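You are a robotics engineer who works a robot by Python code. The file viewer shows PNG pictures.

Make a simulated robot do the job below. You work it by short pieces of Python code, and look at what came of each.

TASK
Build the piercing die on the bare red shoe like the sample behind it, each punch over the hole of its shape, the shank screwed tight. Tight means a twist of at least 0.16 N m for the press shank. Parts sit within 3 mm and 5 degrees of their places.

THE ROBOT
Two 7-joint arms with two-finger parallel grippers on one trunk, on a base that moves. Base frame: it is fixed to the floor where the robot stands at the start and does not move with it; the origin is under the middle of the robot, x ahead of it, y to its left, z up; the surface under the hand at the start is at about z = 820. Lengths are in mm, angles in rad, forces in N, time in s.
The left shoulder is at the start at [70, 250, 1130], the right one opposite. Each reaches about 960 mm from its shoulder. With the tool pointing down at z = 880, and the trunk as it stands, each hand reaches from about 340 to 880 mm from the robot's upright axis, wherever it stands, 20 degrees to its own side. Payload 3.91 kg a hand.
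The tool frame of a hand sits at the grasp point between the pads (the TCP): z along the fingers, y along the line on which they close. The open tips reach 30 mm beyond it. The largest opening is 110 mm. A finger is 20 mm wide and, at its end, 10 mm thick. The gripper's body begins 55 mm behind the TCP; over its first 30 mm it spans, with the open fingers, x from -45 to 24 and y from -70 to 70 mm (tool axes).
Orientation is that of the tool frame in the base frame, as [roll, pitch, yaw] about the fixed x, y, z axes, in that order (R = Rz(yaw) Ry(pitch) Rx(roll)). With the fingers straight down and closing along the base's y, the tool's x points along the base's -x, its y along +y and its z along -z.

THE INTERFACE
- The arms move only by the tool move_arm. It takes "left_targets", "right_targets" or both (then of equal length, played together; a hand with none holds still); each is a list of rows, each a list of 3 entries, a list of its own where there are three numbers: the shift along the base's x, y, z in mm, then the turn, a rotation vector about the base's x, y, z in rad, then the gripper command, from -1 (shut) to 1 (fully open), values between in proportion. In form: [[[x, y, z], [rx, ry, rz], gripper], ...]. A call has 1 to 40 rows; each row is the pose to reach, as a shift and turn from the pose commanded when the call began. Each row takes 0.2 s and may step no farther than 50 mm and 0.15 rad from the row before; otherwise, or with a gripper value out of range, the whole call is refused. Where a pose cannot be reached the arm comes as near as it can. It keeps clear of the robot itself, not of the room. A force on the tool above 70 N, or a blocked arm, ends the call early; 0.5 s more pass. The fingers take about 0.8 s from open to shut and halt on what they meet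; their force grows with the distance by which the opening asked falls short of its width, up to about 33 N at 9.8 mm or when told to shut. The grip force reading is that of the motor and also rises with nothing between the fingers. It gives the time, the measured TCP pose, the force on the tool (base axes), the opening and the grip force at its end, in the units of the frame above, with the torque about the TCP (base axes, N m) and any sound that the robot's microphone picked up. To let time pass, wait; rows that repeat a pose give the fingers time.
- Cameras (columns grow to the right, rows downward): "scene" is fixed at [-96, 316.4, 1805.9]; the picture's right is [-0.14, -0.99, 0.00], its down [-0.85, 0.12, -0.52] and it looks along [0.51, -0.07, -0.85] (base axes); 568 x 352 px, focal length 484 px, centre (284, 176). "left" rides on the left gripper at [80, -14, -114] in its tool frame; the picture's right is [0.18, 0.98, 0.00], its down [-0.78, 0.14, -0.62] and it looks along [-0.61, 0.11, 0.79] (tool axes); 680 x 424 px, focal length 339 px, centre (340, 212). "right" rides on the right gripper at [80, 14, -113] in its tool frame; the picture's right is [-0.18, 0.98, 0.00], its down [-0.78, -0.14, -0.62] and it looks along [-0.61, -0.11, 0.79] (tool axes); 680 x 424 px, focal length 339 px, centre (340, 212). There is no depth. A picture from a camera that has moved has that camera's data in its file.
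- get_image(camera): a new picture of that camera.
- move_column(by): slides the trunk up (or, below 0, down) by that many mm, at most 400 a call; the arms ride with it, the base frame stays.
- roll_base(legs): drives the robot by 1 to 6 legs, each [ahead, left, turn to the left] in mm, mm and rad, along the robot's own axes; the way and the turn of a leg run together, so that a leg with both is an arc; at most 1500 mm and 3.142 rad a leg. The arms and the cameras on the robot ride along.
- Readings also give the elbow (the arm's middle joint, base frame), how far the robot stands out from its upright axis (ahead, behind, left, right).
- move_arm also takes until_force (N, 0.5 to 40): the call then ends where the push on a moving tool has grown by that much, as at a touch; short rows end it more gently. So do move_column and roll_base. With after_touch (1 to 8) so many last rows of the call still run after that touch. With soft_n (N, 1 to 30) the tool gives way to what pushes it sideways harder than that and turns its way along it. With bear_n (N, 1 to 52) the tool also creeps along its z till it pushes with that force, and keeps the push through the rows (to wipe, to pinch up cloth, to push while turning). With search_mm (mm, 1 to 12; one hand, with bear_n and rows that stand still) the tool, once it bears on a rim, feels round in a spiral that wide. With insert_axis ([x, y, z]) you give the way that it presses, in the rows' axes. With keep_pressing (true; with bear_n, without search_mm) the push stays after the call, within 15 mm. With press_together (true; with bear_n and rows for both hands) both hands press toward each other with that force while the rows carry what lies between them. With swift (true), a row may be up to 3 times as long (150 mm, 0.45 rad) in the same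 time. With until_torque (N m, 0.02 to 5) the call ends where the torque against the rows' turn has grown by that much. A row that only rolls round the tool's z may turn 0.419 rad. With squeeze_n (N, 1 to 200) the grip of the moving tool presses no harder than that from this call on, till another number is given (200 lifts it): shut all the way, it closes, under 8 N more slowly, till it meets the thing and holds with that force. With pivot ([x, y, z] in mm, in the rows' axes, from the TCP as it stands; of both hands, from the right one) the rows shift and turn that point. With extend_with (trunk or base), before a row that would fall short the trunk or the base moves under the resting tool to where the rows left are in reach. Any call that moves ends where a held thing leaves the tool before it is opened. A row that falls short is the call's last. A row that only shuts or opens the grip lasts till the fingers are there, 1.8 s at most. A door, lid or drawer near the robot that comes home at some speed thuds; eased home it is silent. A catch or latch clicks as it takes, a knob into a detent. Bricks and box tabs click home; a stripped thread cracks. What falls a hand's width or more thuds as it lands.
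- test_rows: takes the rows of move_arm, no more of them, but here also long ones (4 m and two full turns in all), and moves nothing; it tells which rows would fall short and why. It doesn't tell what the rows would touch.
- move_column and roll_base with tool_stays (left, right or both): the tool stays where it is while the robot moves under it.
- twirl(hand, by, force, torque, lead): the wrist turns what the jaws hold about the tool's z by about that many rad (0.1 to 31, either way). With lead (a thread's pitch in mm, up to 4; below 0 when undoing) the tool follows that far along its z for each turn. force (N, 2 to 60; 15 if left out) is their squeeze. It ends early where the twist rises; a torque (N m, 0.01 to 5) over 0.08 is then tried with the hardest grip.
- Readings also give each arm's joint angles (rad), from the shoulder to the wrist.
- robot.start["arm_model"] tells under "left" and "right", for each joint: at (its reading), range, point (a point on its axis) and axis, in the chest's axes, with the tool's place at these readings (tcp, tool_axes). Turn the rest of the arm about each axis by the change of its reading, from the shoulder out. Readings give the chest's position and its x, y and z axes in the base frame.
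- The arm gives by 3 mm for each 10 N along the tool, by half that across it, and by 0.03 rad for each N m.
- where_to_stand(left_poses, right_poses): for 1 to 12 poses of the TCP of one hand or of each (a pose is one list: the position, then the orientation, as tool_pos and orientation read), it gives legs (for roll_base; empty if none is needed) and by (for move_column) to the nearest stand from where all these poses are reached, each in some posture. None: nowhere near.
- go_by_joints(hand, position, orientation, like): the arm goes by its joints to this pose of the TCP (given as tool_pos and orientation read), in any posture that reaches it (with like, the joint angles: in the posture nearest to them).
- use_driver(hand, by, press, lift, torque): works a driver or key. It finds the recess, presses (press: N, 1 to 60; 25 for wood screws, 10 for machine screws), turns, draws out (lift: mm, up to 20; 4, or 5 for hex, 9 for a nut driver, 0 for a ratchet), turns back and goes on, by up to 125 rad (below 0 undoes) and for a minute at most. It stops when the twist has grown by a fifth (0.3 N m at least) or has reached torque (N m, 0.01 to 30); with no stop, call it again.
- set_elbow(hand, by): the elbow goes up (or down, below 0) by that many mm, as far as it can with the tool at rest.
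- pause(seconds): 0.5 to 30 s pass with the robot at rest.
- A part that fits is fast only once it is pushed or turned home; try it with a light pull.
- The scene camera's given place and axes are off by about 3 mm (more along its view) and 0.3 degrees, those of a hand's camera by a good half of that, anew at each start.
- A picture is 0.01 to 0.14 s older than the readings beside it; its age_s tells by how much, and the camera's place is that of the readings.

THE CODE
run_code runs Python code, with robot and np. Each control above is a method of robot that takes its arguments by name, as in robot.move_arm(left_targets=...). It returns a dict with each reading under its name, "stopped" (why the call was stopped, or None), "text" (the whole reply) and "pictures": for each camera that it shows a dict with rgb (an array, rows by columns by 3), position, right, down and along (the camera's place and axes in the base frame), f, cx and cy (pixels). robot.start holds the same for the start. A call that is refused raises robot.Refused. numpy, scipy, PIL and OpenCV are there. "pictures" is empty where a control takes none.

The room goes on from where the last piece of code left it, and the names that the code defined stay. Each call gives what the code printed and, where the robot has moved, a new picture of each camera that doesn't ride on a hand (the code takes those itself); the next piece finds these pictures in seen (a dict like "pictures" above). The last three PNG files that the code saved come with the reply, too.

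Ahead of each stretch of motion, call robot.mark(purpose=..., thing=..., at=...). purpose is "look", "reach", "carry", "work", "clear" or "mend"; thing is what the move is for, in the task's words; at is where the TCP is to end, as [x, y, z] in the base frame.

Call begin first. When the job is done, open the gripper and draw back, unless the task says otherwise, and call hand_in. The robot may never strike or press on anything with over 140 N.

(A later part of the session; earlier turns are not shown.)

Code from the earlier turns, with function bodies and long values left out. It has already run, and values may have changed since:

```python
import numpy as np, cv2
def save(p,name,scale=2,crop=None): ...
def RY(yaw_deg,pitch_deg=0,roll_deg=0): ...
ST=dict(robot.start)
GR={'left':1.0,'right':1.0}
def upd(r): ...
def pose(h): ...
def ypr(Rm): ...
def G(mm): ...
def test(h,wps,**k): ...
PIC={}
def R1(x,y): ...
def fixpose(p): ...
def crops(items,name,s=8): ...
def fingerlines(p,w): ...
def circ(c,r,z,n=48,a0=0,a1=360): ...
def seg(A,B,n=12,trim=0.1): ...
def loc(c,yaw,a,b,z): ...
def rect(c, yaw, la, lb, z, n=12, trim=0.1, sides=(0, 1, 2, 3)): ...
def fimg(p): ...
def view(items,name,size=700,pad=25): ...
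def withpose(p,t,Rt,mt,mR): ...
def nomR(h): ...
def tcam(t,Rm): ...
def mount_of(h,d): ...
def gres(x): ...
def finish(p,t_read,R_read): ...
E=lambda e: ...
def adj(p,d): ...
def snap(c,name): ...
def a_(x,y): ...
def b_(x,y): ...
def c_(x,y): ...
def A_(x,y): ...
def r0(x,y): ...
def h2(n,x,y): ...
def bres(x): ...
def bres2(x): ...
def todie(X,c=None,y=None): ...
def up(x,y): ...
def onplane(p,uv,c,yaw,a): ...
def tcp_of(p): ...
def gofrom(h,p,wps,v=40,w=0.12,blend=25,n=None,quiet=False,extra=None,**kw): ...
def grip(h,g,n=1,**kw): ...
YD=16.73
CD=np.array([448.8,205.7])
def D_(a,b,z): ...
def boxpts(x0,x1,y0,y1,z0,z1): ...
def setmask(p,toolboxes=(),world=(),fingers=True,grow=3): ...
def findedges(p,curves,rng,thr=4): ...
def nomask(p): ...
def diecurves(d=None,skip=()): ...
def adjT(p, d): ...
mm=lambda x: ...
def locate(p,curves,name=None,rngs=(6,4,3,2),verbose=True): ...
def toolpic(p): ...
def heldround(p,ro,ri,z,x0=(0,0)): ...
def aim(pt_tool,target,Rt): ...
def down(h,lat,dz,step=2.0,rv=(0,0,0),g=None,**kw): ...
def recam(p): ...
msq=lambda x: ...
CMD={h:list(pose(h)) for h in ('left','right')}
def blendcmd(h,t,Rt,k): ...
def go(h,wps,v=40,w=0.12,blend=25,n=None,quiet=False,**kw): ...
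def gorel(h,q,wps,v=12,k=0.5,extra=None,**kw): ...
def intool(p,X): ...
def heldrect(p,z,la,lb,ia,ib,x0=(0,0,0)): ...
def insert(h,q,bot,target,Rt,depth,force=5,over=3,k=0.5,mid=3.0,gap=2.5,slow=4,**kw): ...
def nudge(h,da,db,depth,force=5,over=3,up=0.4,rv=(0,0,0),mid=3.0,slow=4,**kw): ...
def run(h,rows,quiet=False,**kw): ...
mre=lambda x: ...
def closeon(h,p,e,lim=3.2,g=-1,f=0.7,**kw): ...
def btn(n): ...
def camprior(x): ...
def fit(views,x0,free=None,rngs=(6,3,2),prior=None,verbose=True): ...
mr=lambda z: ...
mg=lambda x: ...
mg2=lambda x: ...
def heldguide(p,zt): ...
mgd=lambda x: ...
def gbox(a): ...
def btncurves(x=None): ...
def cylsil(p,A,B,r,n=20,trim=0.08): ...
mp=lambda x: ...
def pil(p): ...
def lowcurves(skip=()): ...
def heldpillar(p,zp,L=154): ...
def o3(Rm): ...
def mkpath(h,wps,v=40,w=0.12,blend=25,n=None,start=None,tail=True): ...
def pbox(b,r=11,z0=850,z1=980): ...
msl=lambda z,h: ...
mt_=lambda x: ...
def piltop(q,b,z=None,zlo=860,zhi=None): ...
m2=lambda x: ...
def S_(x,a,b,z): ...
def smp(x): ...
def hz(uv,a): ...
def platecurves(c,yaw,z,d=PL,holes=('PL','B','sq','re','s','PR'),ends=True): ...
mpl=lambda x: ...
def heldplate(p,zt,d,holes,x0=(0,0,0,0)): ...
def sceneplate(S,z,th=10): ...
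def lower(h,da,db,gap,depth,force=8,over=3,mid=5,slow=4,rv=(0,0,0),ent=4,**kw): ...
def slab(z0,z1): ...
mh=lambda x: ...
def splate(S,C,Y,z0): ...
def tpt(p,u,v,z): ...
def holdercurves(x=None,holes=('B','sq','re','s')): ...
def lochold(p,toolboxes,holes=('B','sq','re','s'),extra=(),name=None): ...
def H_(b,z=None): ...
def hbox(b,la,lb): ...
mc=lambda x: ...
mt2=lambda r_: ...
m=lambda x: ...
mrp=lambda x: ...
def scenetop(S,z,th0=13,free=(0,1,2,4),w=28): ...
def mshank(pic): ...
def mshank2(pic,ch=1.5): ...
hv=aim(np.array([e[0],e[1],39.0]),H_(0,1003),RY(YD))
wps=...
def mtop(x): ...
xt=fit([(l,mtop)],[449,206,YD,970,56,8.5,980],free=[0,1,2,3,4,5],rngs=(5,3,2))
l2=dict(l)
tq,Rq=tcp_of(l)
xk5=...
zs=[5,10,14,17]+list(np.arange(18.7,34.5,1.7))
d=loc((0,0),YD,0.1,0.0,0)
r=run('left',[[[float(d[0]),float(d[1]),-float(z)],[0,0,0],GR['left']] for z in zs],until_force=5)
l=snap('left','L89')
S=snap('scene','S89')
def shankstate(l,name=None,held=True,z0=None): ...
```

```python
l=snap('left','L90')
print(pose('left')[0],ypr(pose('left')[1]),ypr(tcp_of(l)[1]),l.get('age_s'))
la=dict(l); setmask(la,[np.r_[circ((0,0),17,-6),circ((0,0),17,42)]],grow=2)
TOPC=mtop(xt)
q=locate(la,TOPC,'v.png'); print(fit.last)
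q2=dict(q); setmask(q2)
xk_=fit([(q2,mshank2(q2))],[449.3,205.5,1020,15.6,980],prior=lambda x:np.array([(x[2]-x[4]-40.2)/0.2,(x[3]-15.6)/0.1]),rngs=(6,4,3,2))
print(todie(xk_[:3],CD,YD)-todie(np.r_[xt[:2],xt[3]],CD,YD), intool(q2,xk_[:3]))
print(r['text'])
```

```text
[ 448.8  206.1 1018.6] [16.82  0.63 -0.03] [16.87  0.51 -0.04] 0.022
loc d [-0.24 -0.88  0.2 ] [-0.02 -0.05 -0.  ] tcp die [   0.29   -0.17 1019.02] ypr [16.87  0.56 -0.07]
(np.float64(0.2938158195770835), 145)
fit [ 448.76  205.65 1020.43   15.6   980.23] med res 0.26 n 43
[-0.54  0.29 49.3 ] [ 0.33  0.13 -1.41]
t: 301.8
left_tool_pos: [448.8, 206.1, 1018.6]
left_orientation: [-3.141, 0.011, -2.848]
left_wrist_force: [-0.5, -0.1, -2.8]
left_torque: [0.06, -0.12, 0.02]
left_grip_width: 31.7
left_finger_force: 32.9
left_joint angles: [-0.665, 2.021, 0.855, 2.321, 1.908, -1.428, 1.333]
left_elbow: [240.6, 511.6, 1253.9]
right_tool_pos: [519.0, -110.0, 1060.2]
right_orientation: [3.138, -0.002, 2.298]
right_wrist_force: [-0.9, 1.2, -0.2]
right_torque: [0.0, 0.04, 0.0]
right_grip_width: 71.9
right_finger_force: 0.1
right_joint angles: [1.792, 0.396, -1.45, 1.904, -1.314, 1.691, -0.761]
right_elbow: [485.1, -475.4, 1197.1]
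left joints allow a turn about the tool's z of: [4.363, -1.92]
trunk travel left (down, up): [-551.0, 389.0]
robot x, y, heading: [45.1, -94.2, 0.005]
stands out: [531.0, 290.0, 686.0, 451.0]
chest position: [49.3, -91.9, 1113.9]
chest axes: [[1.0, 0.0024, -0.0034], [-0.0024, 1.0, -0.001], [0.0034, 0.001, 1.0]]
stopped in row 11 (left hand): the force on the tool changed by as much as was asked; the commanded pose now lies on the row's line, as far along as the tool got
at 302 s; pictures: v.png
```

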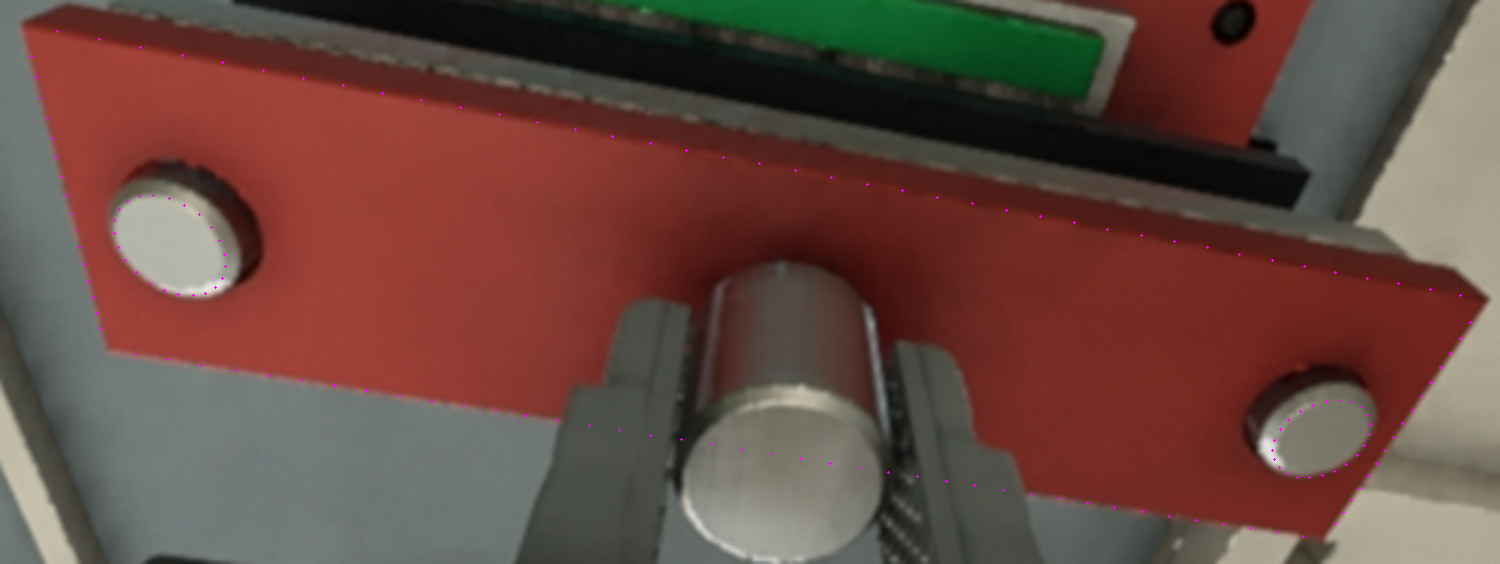

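```python
robot.mark(purpose='work',thing='press shank',at=[449.2,205.8,1017.])
zt_=pose('left')[1][:,2]; zc=CMD['left'][1][:,2]; print(zt_,zc)
rows=[[[0,0,0],[0,0,-0.3*(i+1)],-1] for i in range(12)]
try:
    print(robot.test_rows(left_targets=rows)['text'])
    r=run('left',rows,bear_n=4,until_torque=0.15)
except robot.Refused as ex:
    print('refused',ex)
print(ST['left_joint angles'],ST["left joints allow a turn about the tool's z of"])
l=snap('left','L91'); S=snap('scene','S91')
save(l,'L91.png',1.6); save(S,'S91.png',7,crop=(235,90,375,220))
```

```text
[ 0.01  0.   -1.  ] [ 0.  0. -1.]
every row is in reach
left t 304.7 pos [ 448.9  205.6 1017.5] err [-0.09 -0.38 -1.1 ] ypr [170.09   0.69   0.09] F [-2.6, -2.3, 0.3] T [0.11, 0.23, 0.05] w 31.7 gf 32.9
[-0.768, 1.998, 0.965, 2.309, 1.902, -1.482, -2.265] [0.698, -5.585]
at 305 s; pictures: scene, L91.png, S91.png
```

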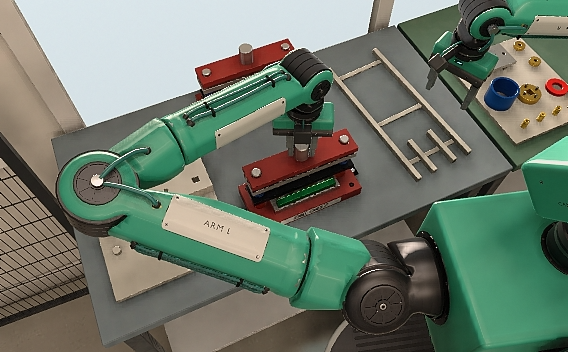

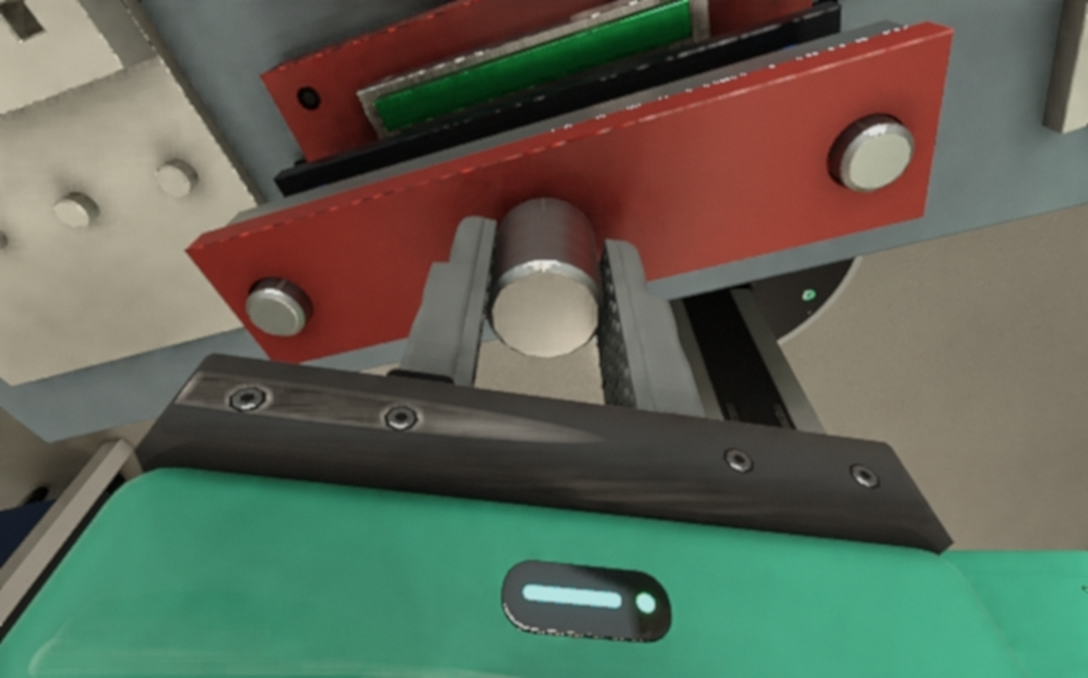

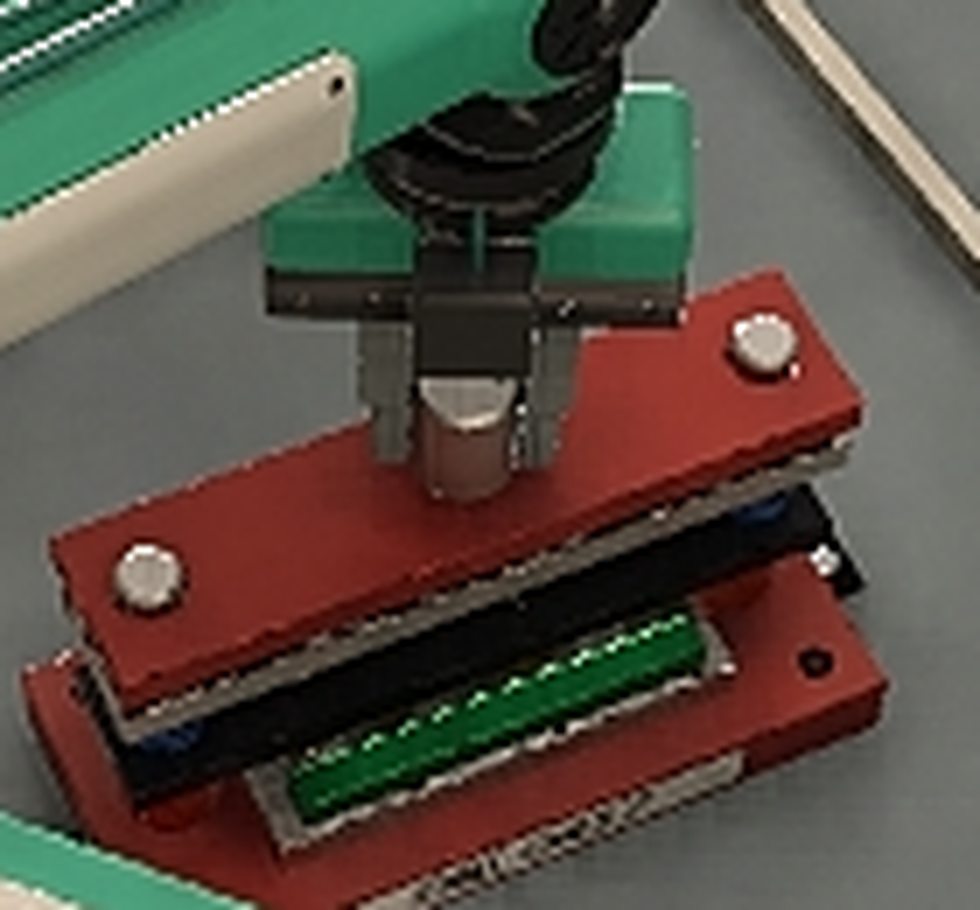

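```python
a,b=shankstate(l,'v.png')
```

```text
fit [448.02 205.68  16.6  971.34  55.2    8.43 980.  ] med res 0.23 n 135
fit [ 448.5   205.84 1018.03   15.6   977.83] med res 0.16 n 41
shank top in tool [-0.58  0.14  0.09] offset [0.51 0.02] gap under shoulder 6.5 plate z 971.3
at 305 s; pictures: v.png
```

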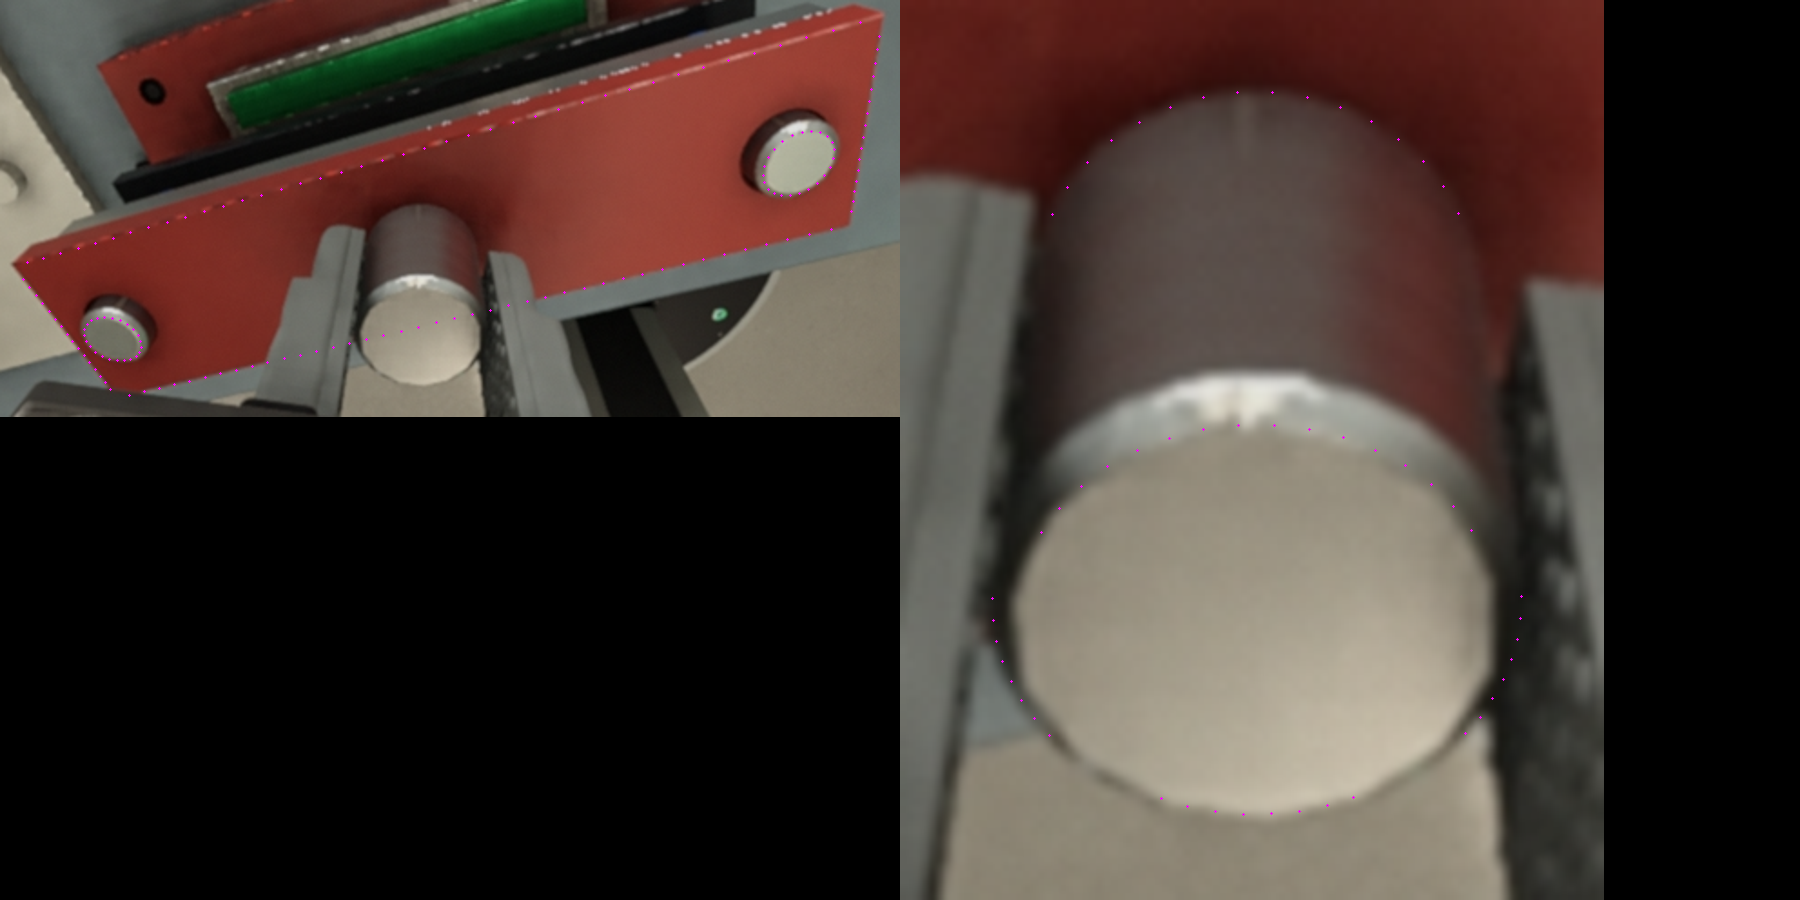

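```python
robot.mark(purpose='work',thing='press shank',at=[449.2,205.8,1010.])
r=upd(robot.twirl(hand='left',by=31,force=15,torque=0.25,lead=1.8))
print(r['text'])
CMD['left']=list(pose('left'))
l=snap('left','L92'); S=snap('scene','S92')
save(l,'L92.png',1.6); save(S,'S92.png',7,crop=(235,90,375,220))
```

```text
t: 372.1
left_tool_pos: [448.3, 206.6, 1011.4]
left_orientation: [3.141, -0.006, -0.527]
left_wrist_force: [0.5, 0.1, -0.2]
left_mean force: [0.24, -0.07, 0.12]
left_torque: [-0.02, 0.01, 0.01]
left_grip_width: 48.8
left_finger_force: 0.2
left_joint angles: [-0.539, 2.089, 0.672, 2.325, 1.936, -1.318, -2.662]
left_elbow: [231.8, 499.5, 1289.9]
right_tool_pos: [519.0, -110.0, 1060.3]
right_orientation: [3.138, 0.0, 2.298]
right_wrist_force: [-0.1, 0.7, 0.0]
right_mean force: [0.16, -0.1, 0.03]
right_torque: [0.03, -0.03, 0.0]
right_grip_width: 71.9
right_finger_force: 0.1
right_joint angles: [1.791, 0.396, -1.452, 1.906, -1.316, 1.689, -0.761]
right_elbow: [485.2, -478.5, 1199.1]
trunk travel left (down, up): [-551.0, 389.0]
robot x, y, heading: [45.1, -94.2, 0.005]
stands out: [531.0, 290.0, 676.0, 451.0]
chest position: [50.2, -89.8, 1115.6]
chest axes: [[1.0, 0.0024, -0.0033], [-0.0024, 1.0, -0.0011], [0.0033, 0.0011, 1.0]]
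fingers rolled: 19.199
strokes: 7
at 372 s; pictures: scene, L92.png, S92.png
```

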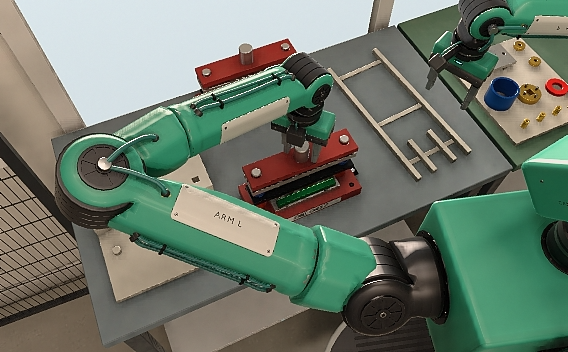

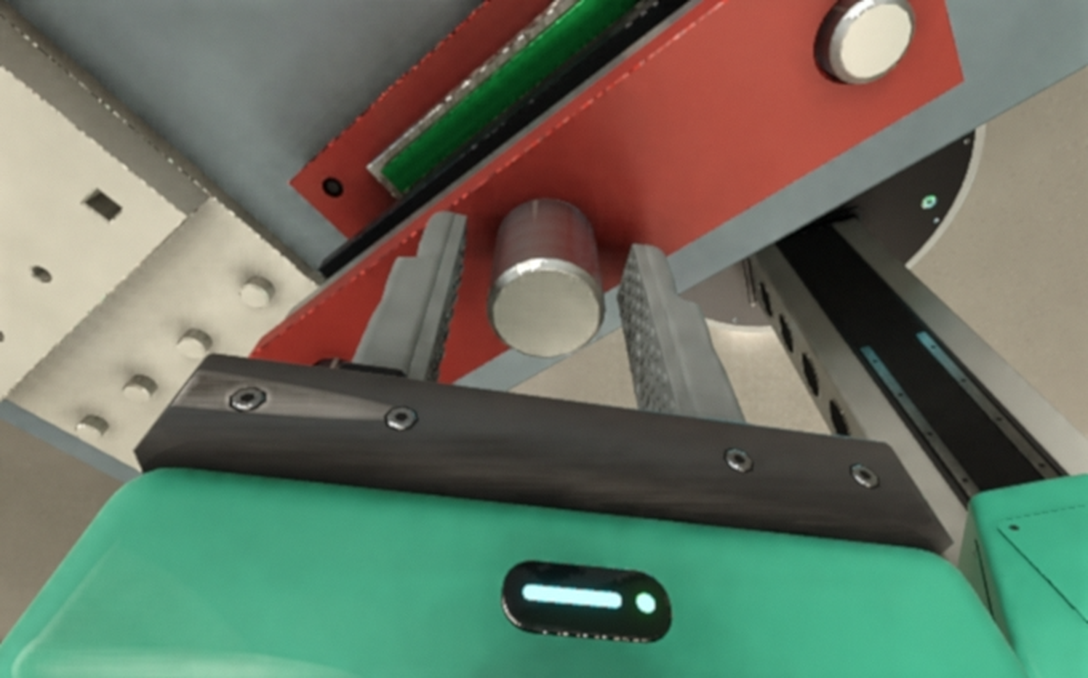

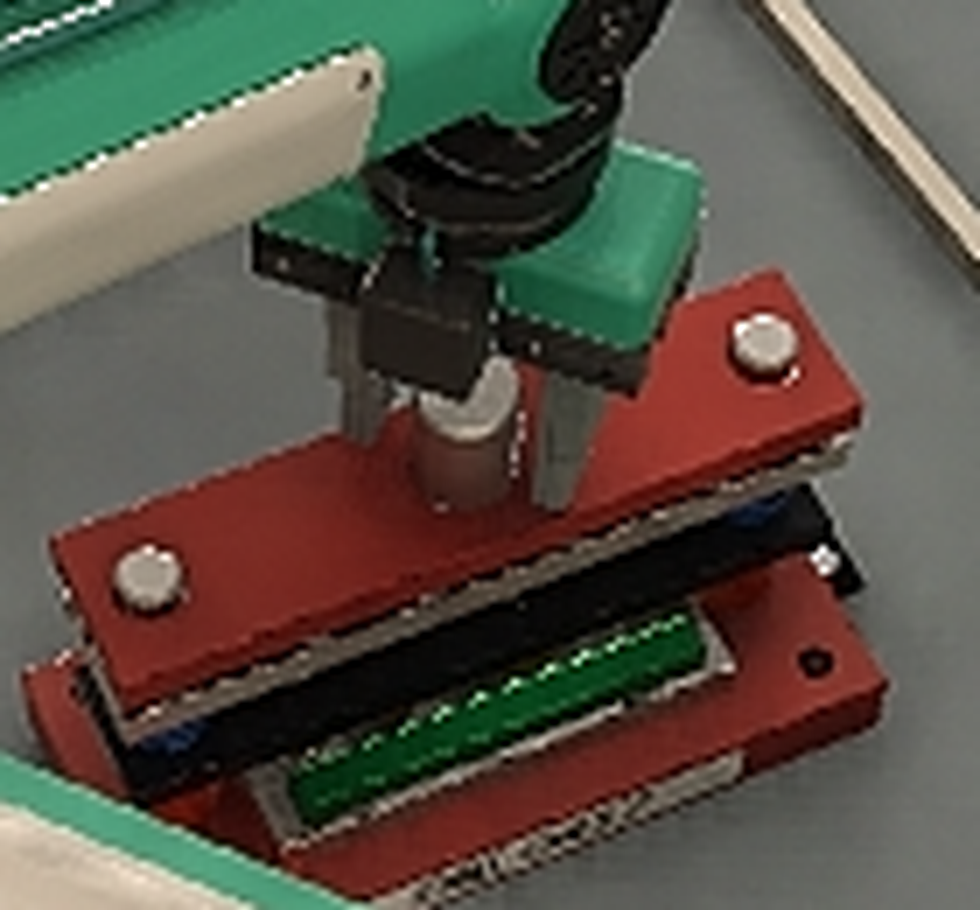

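```python
print(r['stopped'],[k for k in r if not k.startswith(('left_','right_'))])
a,b=shankstate(l,'v.png')
def sceneshank(S,c,z0=1011):
    def m(x):
        cc=np.array(S['position'])[:2]-c[:2];a=np.degrees(np.arctan2(cc[1],cc[0]))
        return [circ(c,14.1,x[0],16,a-70,a+70)]
    return fit([(S,m)],[z0],rngs=(2,1.5,1))
print(sceneshank(S,np.array([449.3,205.6])), sceneshank(PIC['S89'],np.array([449.3,205.6]),1020))
```

```text
None ['stopped', 'text', 't', 'trunk travel left (down, up)', 'robot x, y, heading', 'stands out', 'chest position', 'chest axes', 'fingers rolled', 'strokes', 'pictures']
fit [448.3  207.11  16.57 971.26  55.2    8.43 980.  ] med res 0.31 n 72
fit [ 448.4   206.82 1011.71   15.59  971.5 ] med res 0.23 n 55
shank top in tool [-0.22  0.37  0.37] offset [ 0.01 -0.3 ] gap under shoulder 0.2 plate z 971.3
fit [1007.16] med res 0.16 n 16
fit [1016.73] med res 0.27 n 14
[1007.16] [1016.73]
at 372 s; pictures: v.png
```

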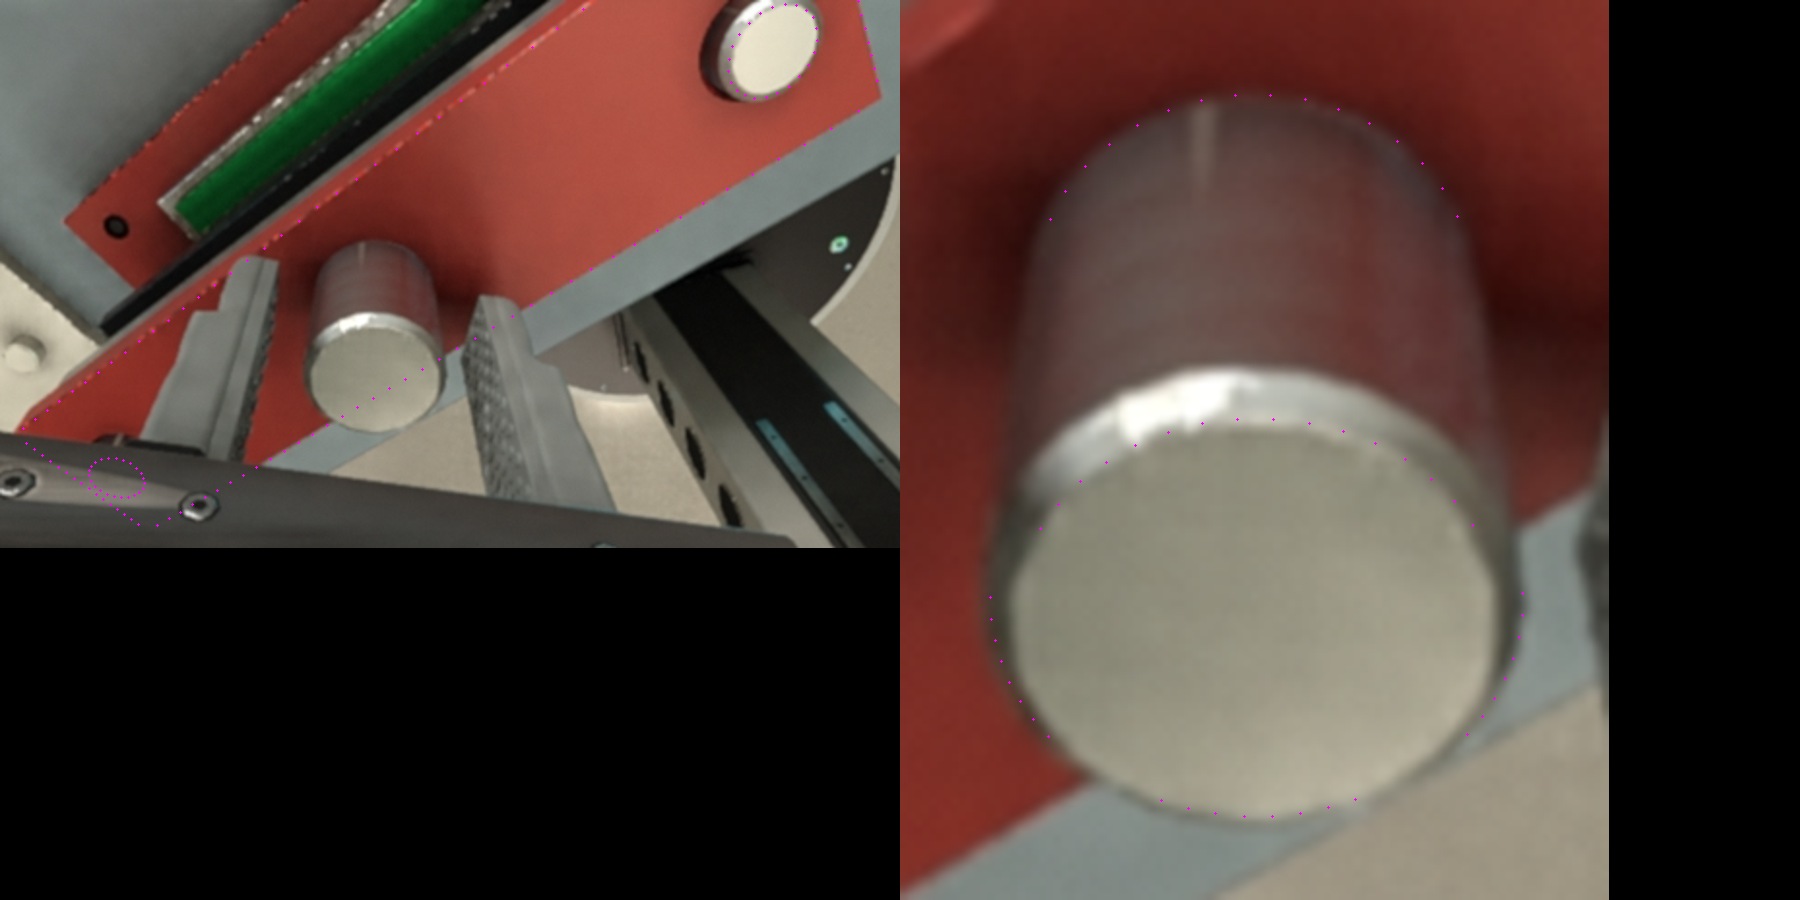

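```python
robot.mark(purpose='work',thing='press shank',at=[448.5,206.4,1010.])
r=upd(robot.twirl(hand='left',by=12,force=15,torque=0.25,lead=1.8))
print(r['stopped']); print('\n'.join(x for x in r['text'].split('\n') if not x.startswith(('right_','chest','robot x','stands','trunk'))))
CMD['left']=list(pose('left'))
l=snap('left','L93'); S=snap('scene','S93')
save(S,'S93.png',7,crop=(235,90,375,220))
a,b=shankstate(l,'v.png')
```

```text
the twist at the wrist rose to the torque asked for
t: 410.8
left_tool_pos: [448.7, 205.2, 1010.8]
left_orientation: [-3.141, 0.005, 1.945]
left_wrist_force: [0.1, -0.8, 0.2]
left_mean force: [-0.1, -0.08, 0.13]
left_torque: [0.0, -0.01, 0.02]
left_grip_width: 49.4
left_finger_force: 0.0
left_joint angles: [-0.346, 2.281, 0.389, 2.323, 2.059, -1.098, -0.3]
left_elbow: [220.0, 456.7, 1359.8]
fingers rolled: 3.194
strokes: 5
stopped: the twist at the wrist rose to the torque asked for
numpy/_core/fromnumeric.py:3860: RuntimeWarning: Mean of empty slice.
  return _methods._mean(a, axis=axis, dtype=dtype,
numpy/_core/_methods.py:144: RuntimeWarning: invalid value encountered in scalar divide
  ret = ret.dtype.type(ret / rcount)
fit [390.36 401.38  16.73 971.25  55.2    8.43 980.  ] med res nan n 0
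fit [ 390.36  401.38 1012.72   15.6   972.52] med res 0.00 n 2
shank top in tool [203.84  16.53  -1.9 ] offset [0. 0.] gap under shoulder 1.3 plate z 971.2
Traceback (most recent call last):
  File "code122", line 7, in <module>
    a,b=shankstate(l,'v.png')
        ~~~~~~~~~~^^^^^^^^^^^
  File "code116", line 13, in shankstate
    if name: view([(la,mtop(xt_)),(lb,mshank2(lb)(xk_))],name,size=900,pad=12)
             ~~~~^^^^^^^^^^^^^^^^^^^^^^^^^^^^^^^^^^^^^^^^^^^^^^^^^^^^^^^^^^^^^
  File "code13", line 56, in view
    im=Image.fromarray(p['rgb']).crop(box);w0,h0=im.size;im=im.resize((int(w0*s),int(h0*s)),Image.BICUBIC);d=ImageDraw.Draw(im)
ValueError: Coordinate 'lower' is less than 'upper'
at 411 s; pictures: scene, S93.png
```

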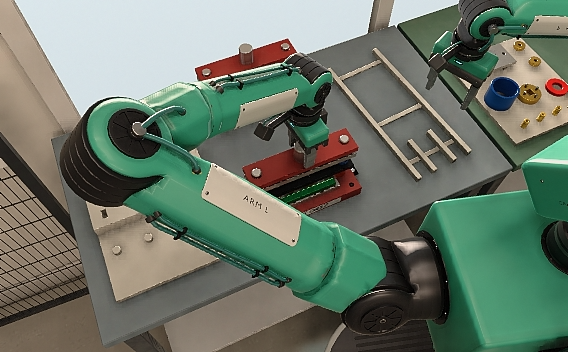

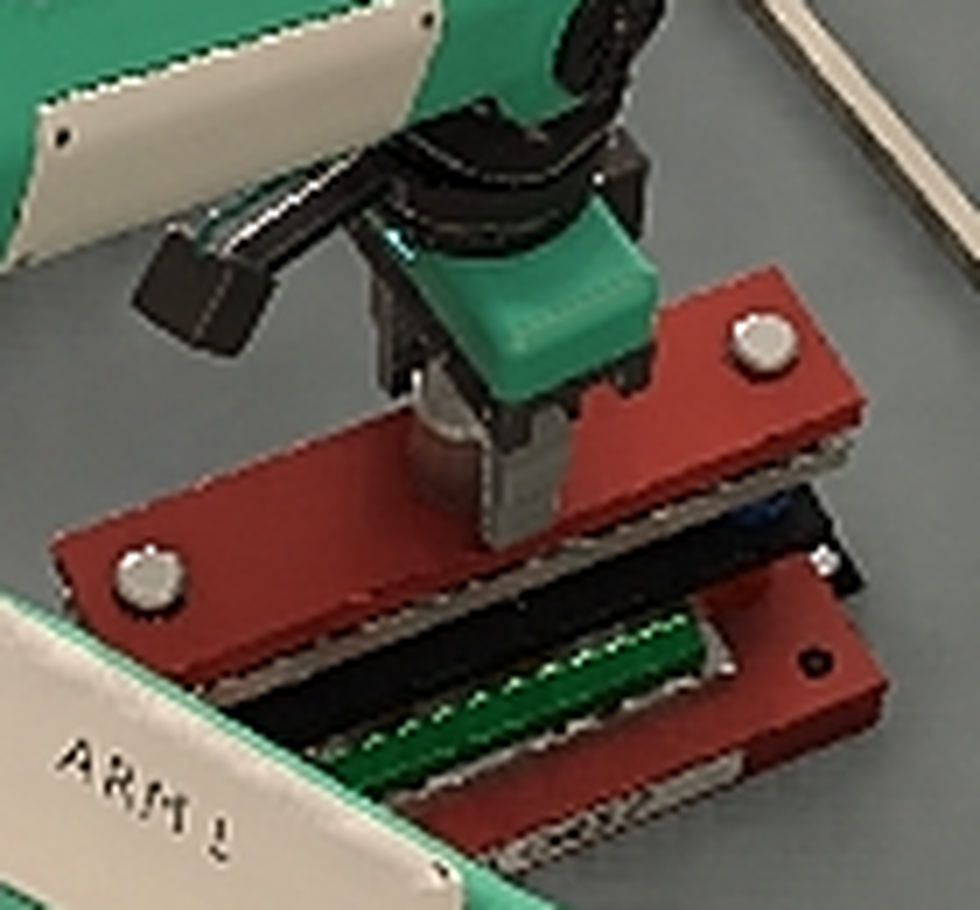

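```python
save(l,'L93.png',1.6)
lb=dict(l); setmask(lb)
la=dict(l); setmask(la,[np.r_[circ((0,0),17,-6),circ((0,0),17,42)]],grow=2)
xt_=fit([(la,mtop)],[449.0,205.7,YD,971.1,55.2,8.43,980],free=[0,1,2,3],prior=lambda x:np.array([(x[0]-449)/1,(x[1]-205.7)/0.7,(x[3]-971.1)/0.5]),rngs=(5,3,2))
xk_=fit([(lb,mshank2(lb))],[449,205.7,1011.3,15.6,971.1],prior=lambda x:np.array([(x[2]-x[4]-40.2)/0.2,(x[3]-15.6)/0.1]),rngs=(6,4,3,2))
print(xk_[4]-xt_[3],intool(l,xk_[:3]))
view([(la,mtop(xt_)[:2]),(lb,mshank2(lb)(xk_))],'v.png',size=900,pad=12)
print(ST['left_joint angles'],ST['left_elbow'],ypr(pose('left')[1]))
```

```text
fit [448.98 205.7   16.77 971.33  55.2    8.43 980.  ] med res 0.26 n 25
fit [ 447.43  209.09 1014.1    15.6   973.9 ] med res 0.29 n 45
2.571930919442707 [ 3.99 -0.5  -2.39]
[-0.346, 2.281, 0.389, 2.323, 2.059, -1.098, -0.3] [220.0, 456.7, 1359.8] [-68.56   0.29  -0.03]
at 411 s; pictures: L93.png, v.png
```

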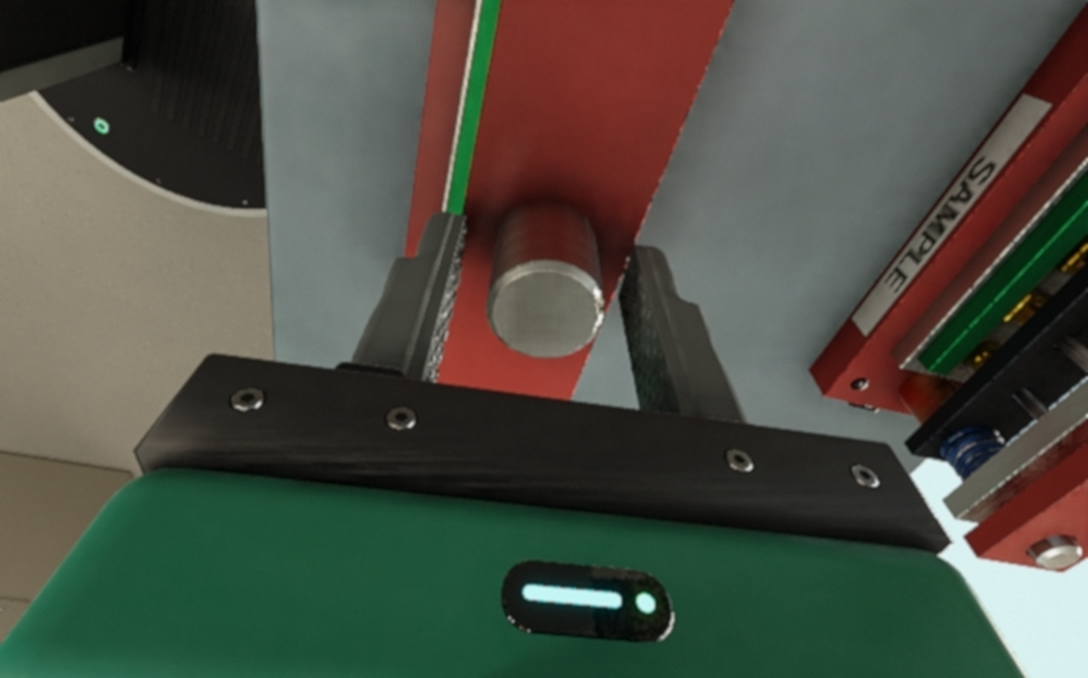

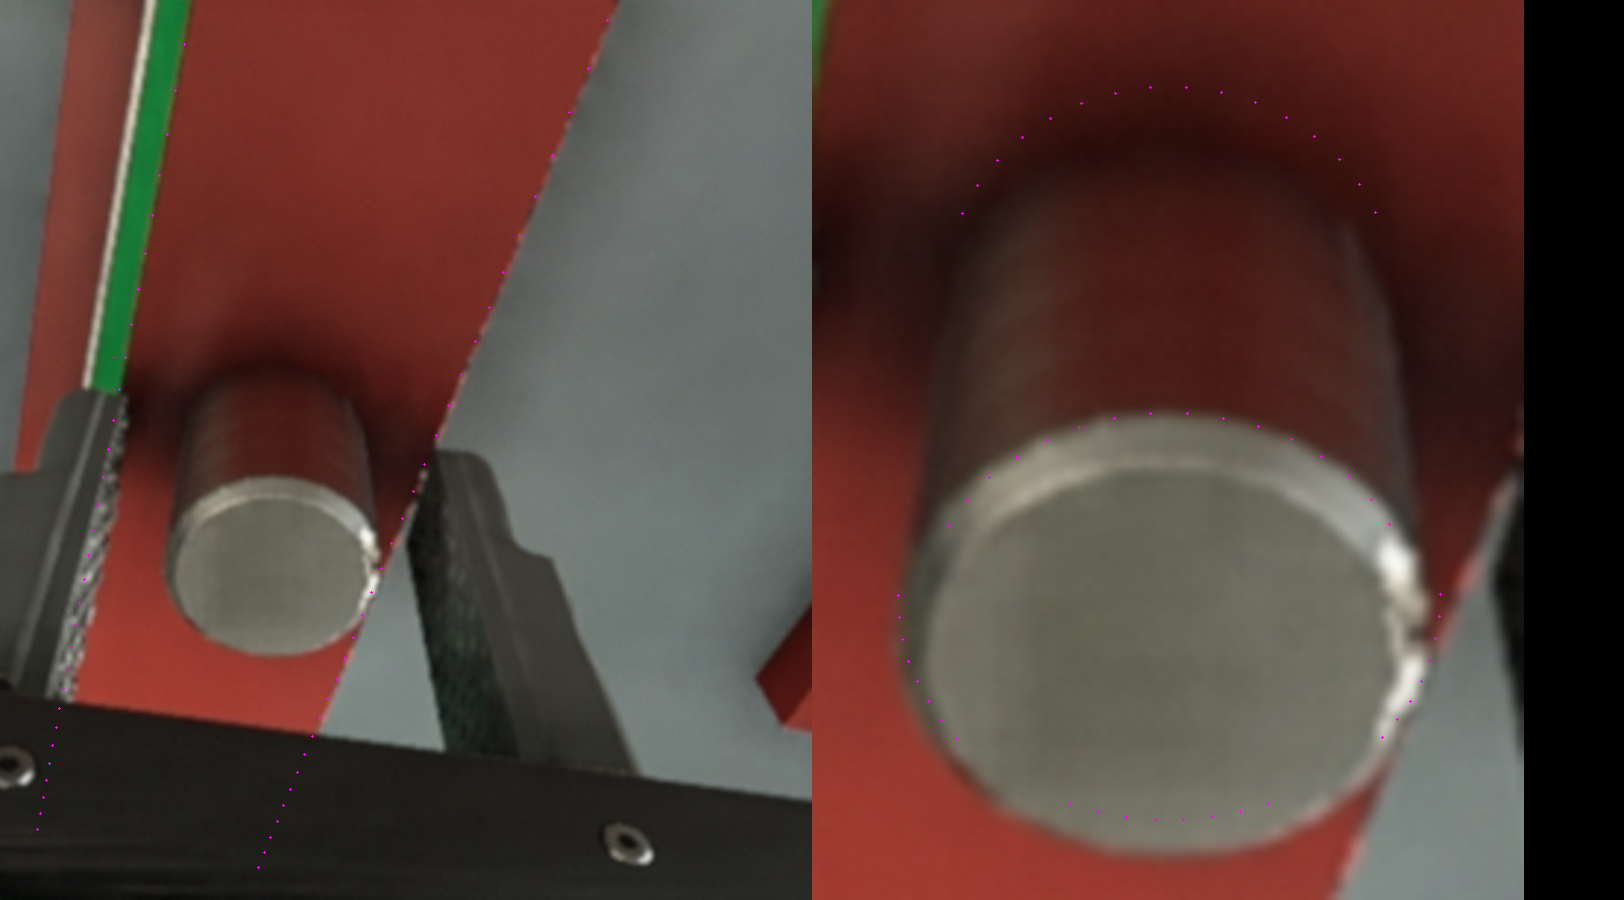

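```python
for nm in ('L87','L88','L92','L93'):
    pp=PIC[nm]; q=toolpic(pp); q['mask']=np.zeros(pp['rgb'].shape[:2],bool)
    m=lambda x:[circ(x[:2],14.1,x[2],16,-60,60),circ(x[:2],15.6,x[2]+1.5,16,-50,50),circ(x[:2],14.1,x[2],10,150,210),circ(x[:2],15.6,x[2]+1.5,8,85,115),circ(x[:2],15.6,x[2]+1.5,8,-115,-85)]
    x=fit([(q,m)],[0,0,-0.3],rngs=(2,1.5),prior=lambda x:np.array([x[0]/0.15]),verbose=False)
    print(nm,x,fit.last,'tcp z',tcp_of(pp)[0][2],'top z',tcp_of(pp)[0][2]-x[2])
view([(q,m(x))],'v.png',size=800,pad=12)
```

```text
L87 [ 0.02 -0.21 -1.25] (np.float64(0.28263919232494866), 49) tcp z 899.198879374307 top z 900.4467539360227
L88 [ 0.02 -0.12 -1.15] (np.float64(0.3503814295269335), 53) tcp z 1042.145502064916 top z 1043.2968691428575
L92 [ 0.02 -0.26  0.74] (np.float64(0.306128727591917), 52) tcp z 1012.0892039900783 top z 1011.3484377262407
L93 [ 0.02 -0.24 -0.67] (np.float64(0.421664989764829), 59) tcp z 1011.7205909294102 top z 1012.3875436318045
at 411 s; pictures: v.png
```

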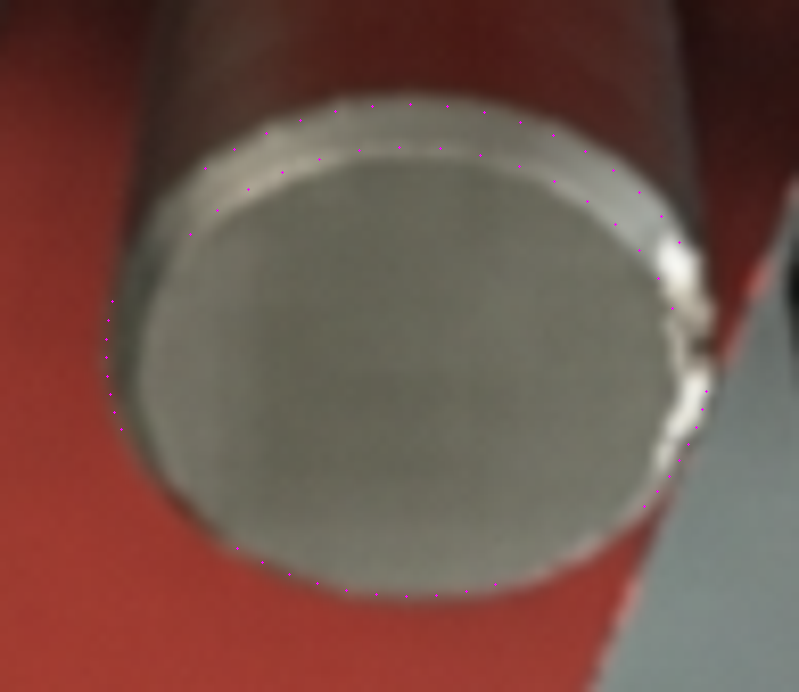

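```python
CMD['left']=[pose('left')[0].copy(),RY(-68.56)]; GR['left']=G(49.4)
c0=CMD['left'][0].copy()
park=np.array([500,480,1085.])
wps=[(c0+[0,0,58],None,G(62)),(park,RY(-60),G(80))]
if test('left',wps,v=40,blend=15)['text'].startswith('every'):
    robot.mark(purpose='clear',thing='press shank',at=[float(a) for a in park])
    r=go('left',wps,v=40,blend=15)
    l=snap('left','L94'); S=snap('scene','S94')
    save(l,'L94.png',1.6); save(S,'S94.png',5,crop=(185,25,395,250)); save(S,'S94f.png',2.2)
```

```text
13 rows: every row is in reach
left t 414.0 pos [ 501.1  481.3 1085.7] err [1.1 1.3 0.7] ypr [-59.85   0.46  -0.26] F [-0.2, 0.6, -1.0] T [-0.02, -0.02, 0.0] w 79.7 gf 0.0
at 414 s; pictures: scene, L94.png, S94.png, S94f.png
```

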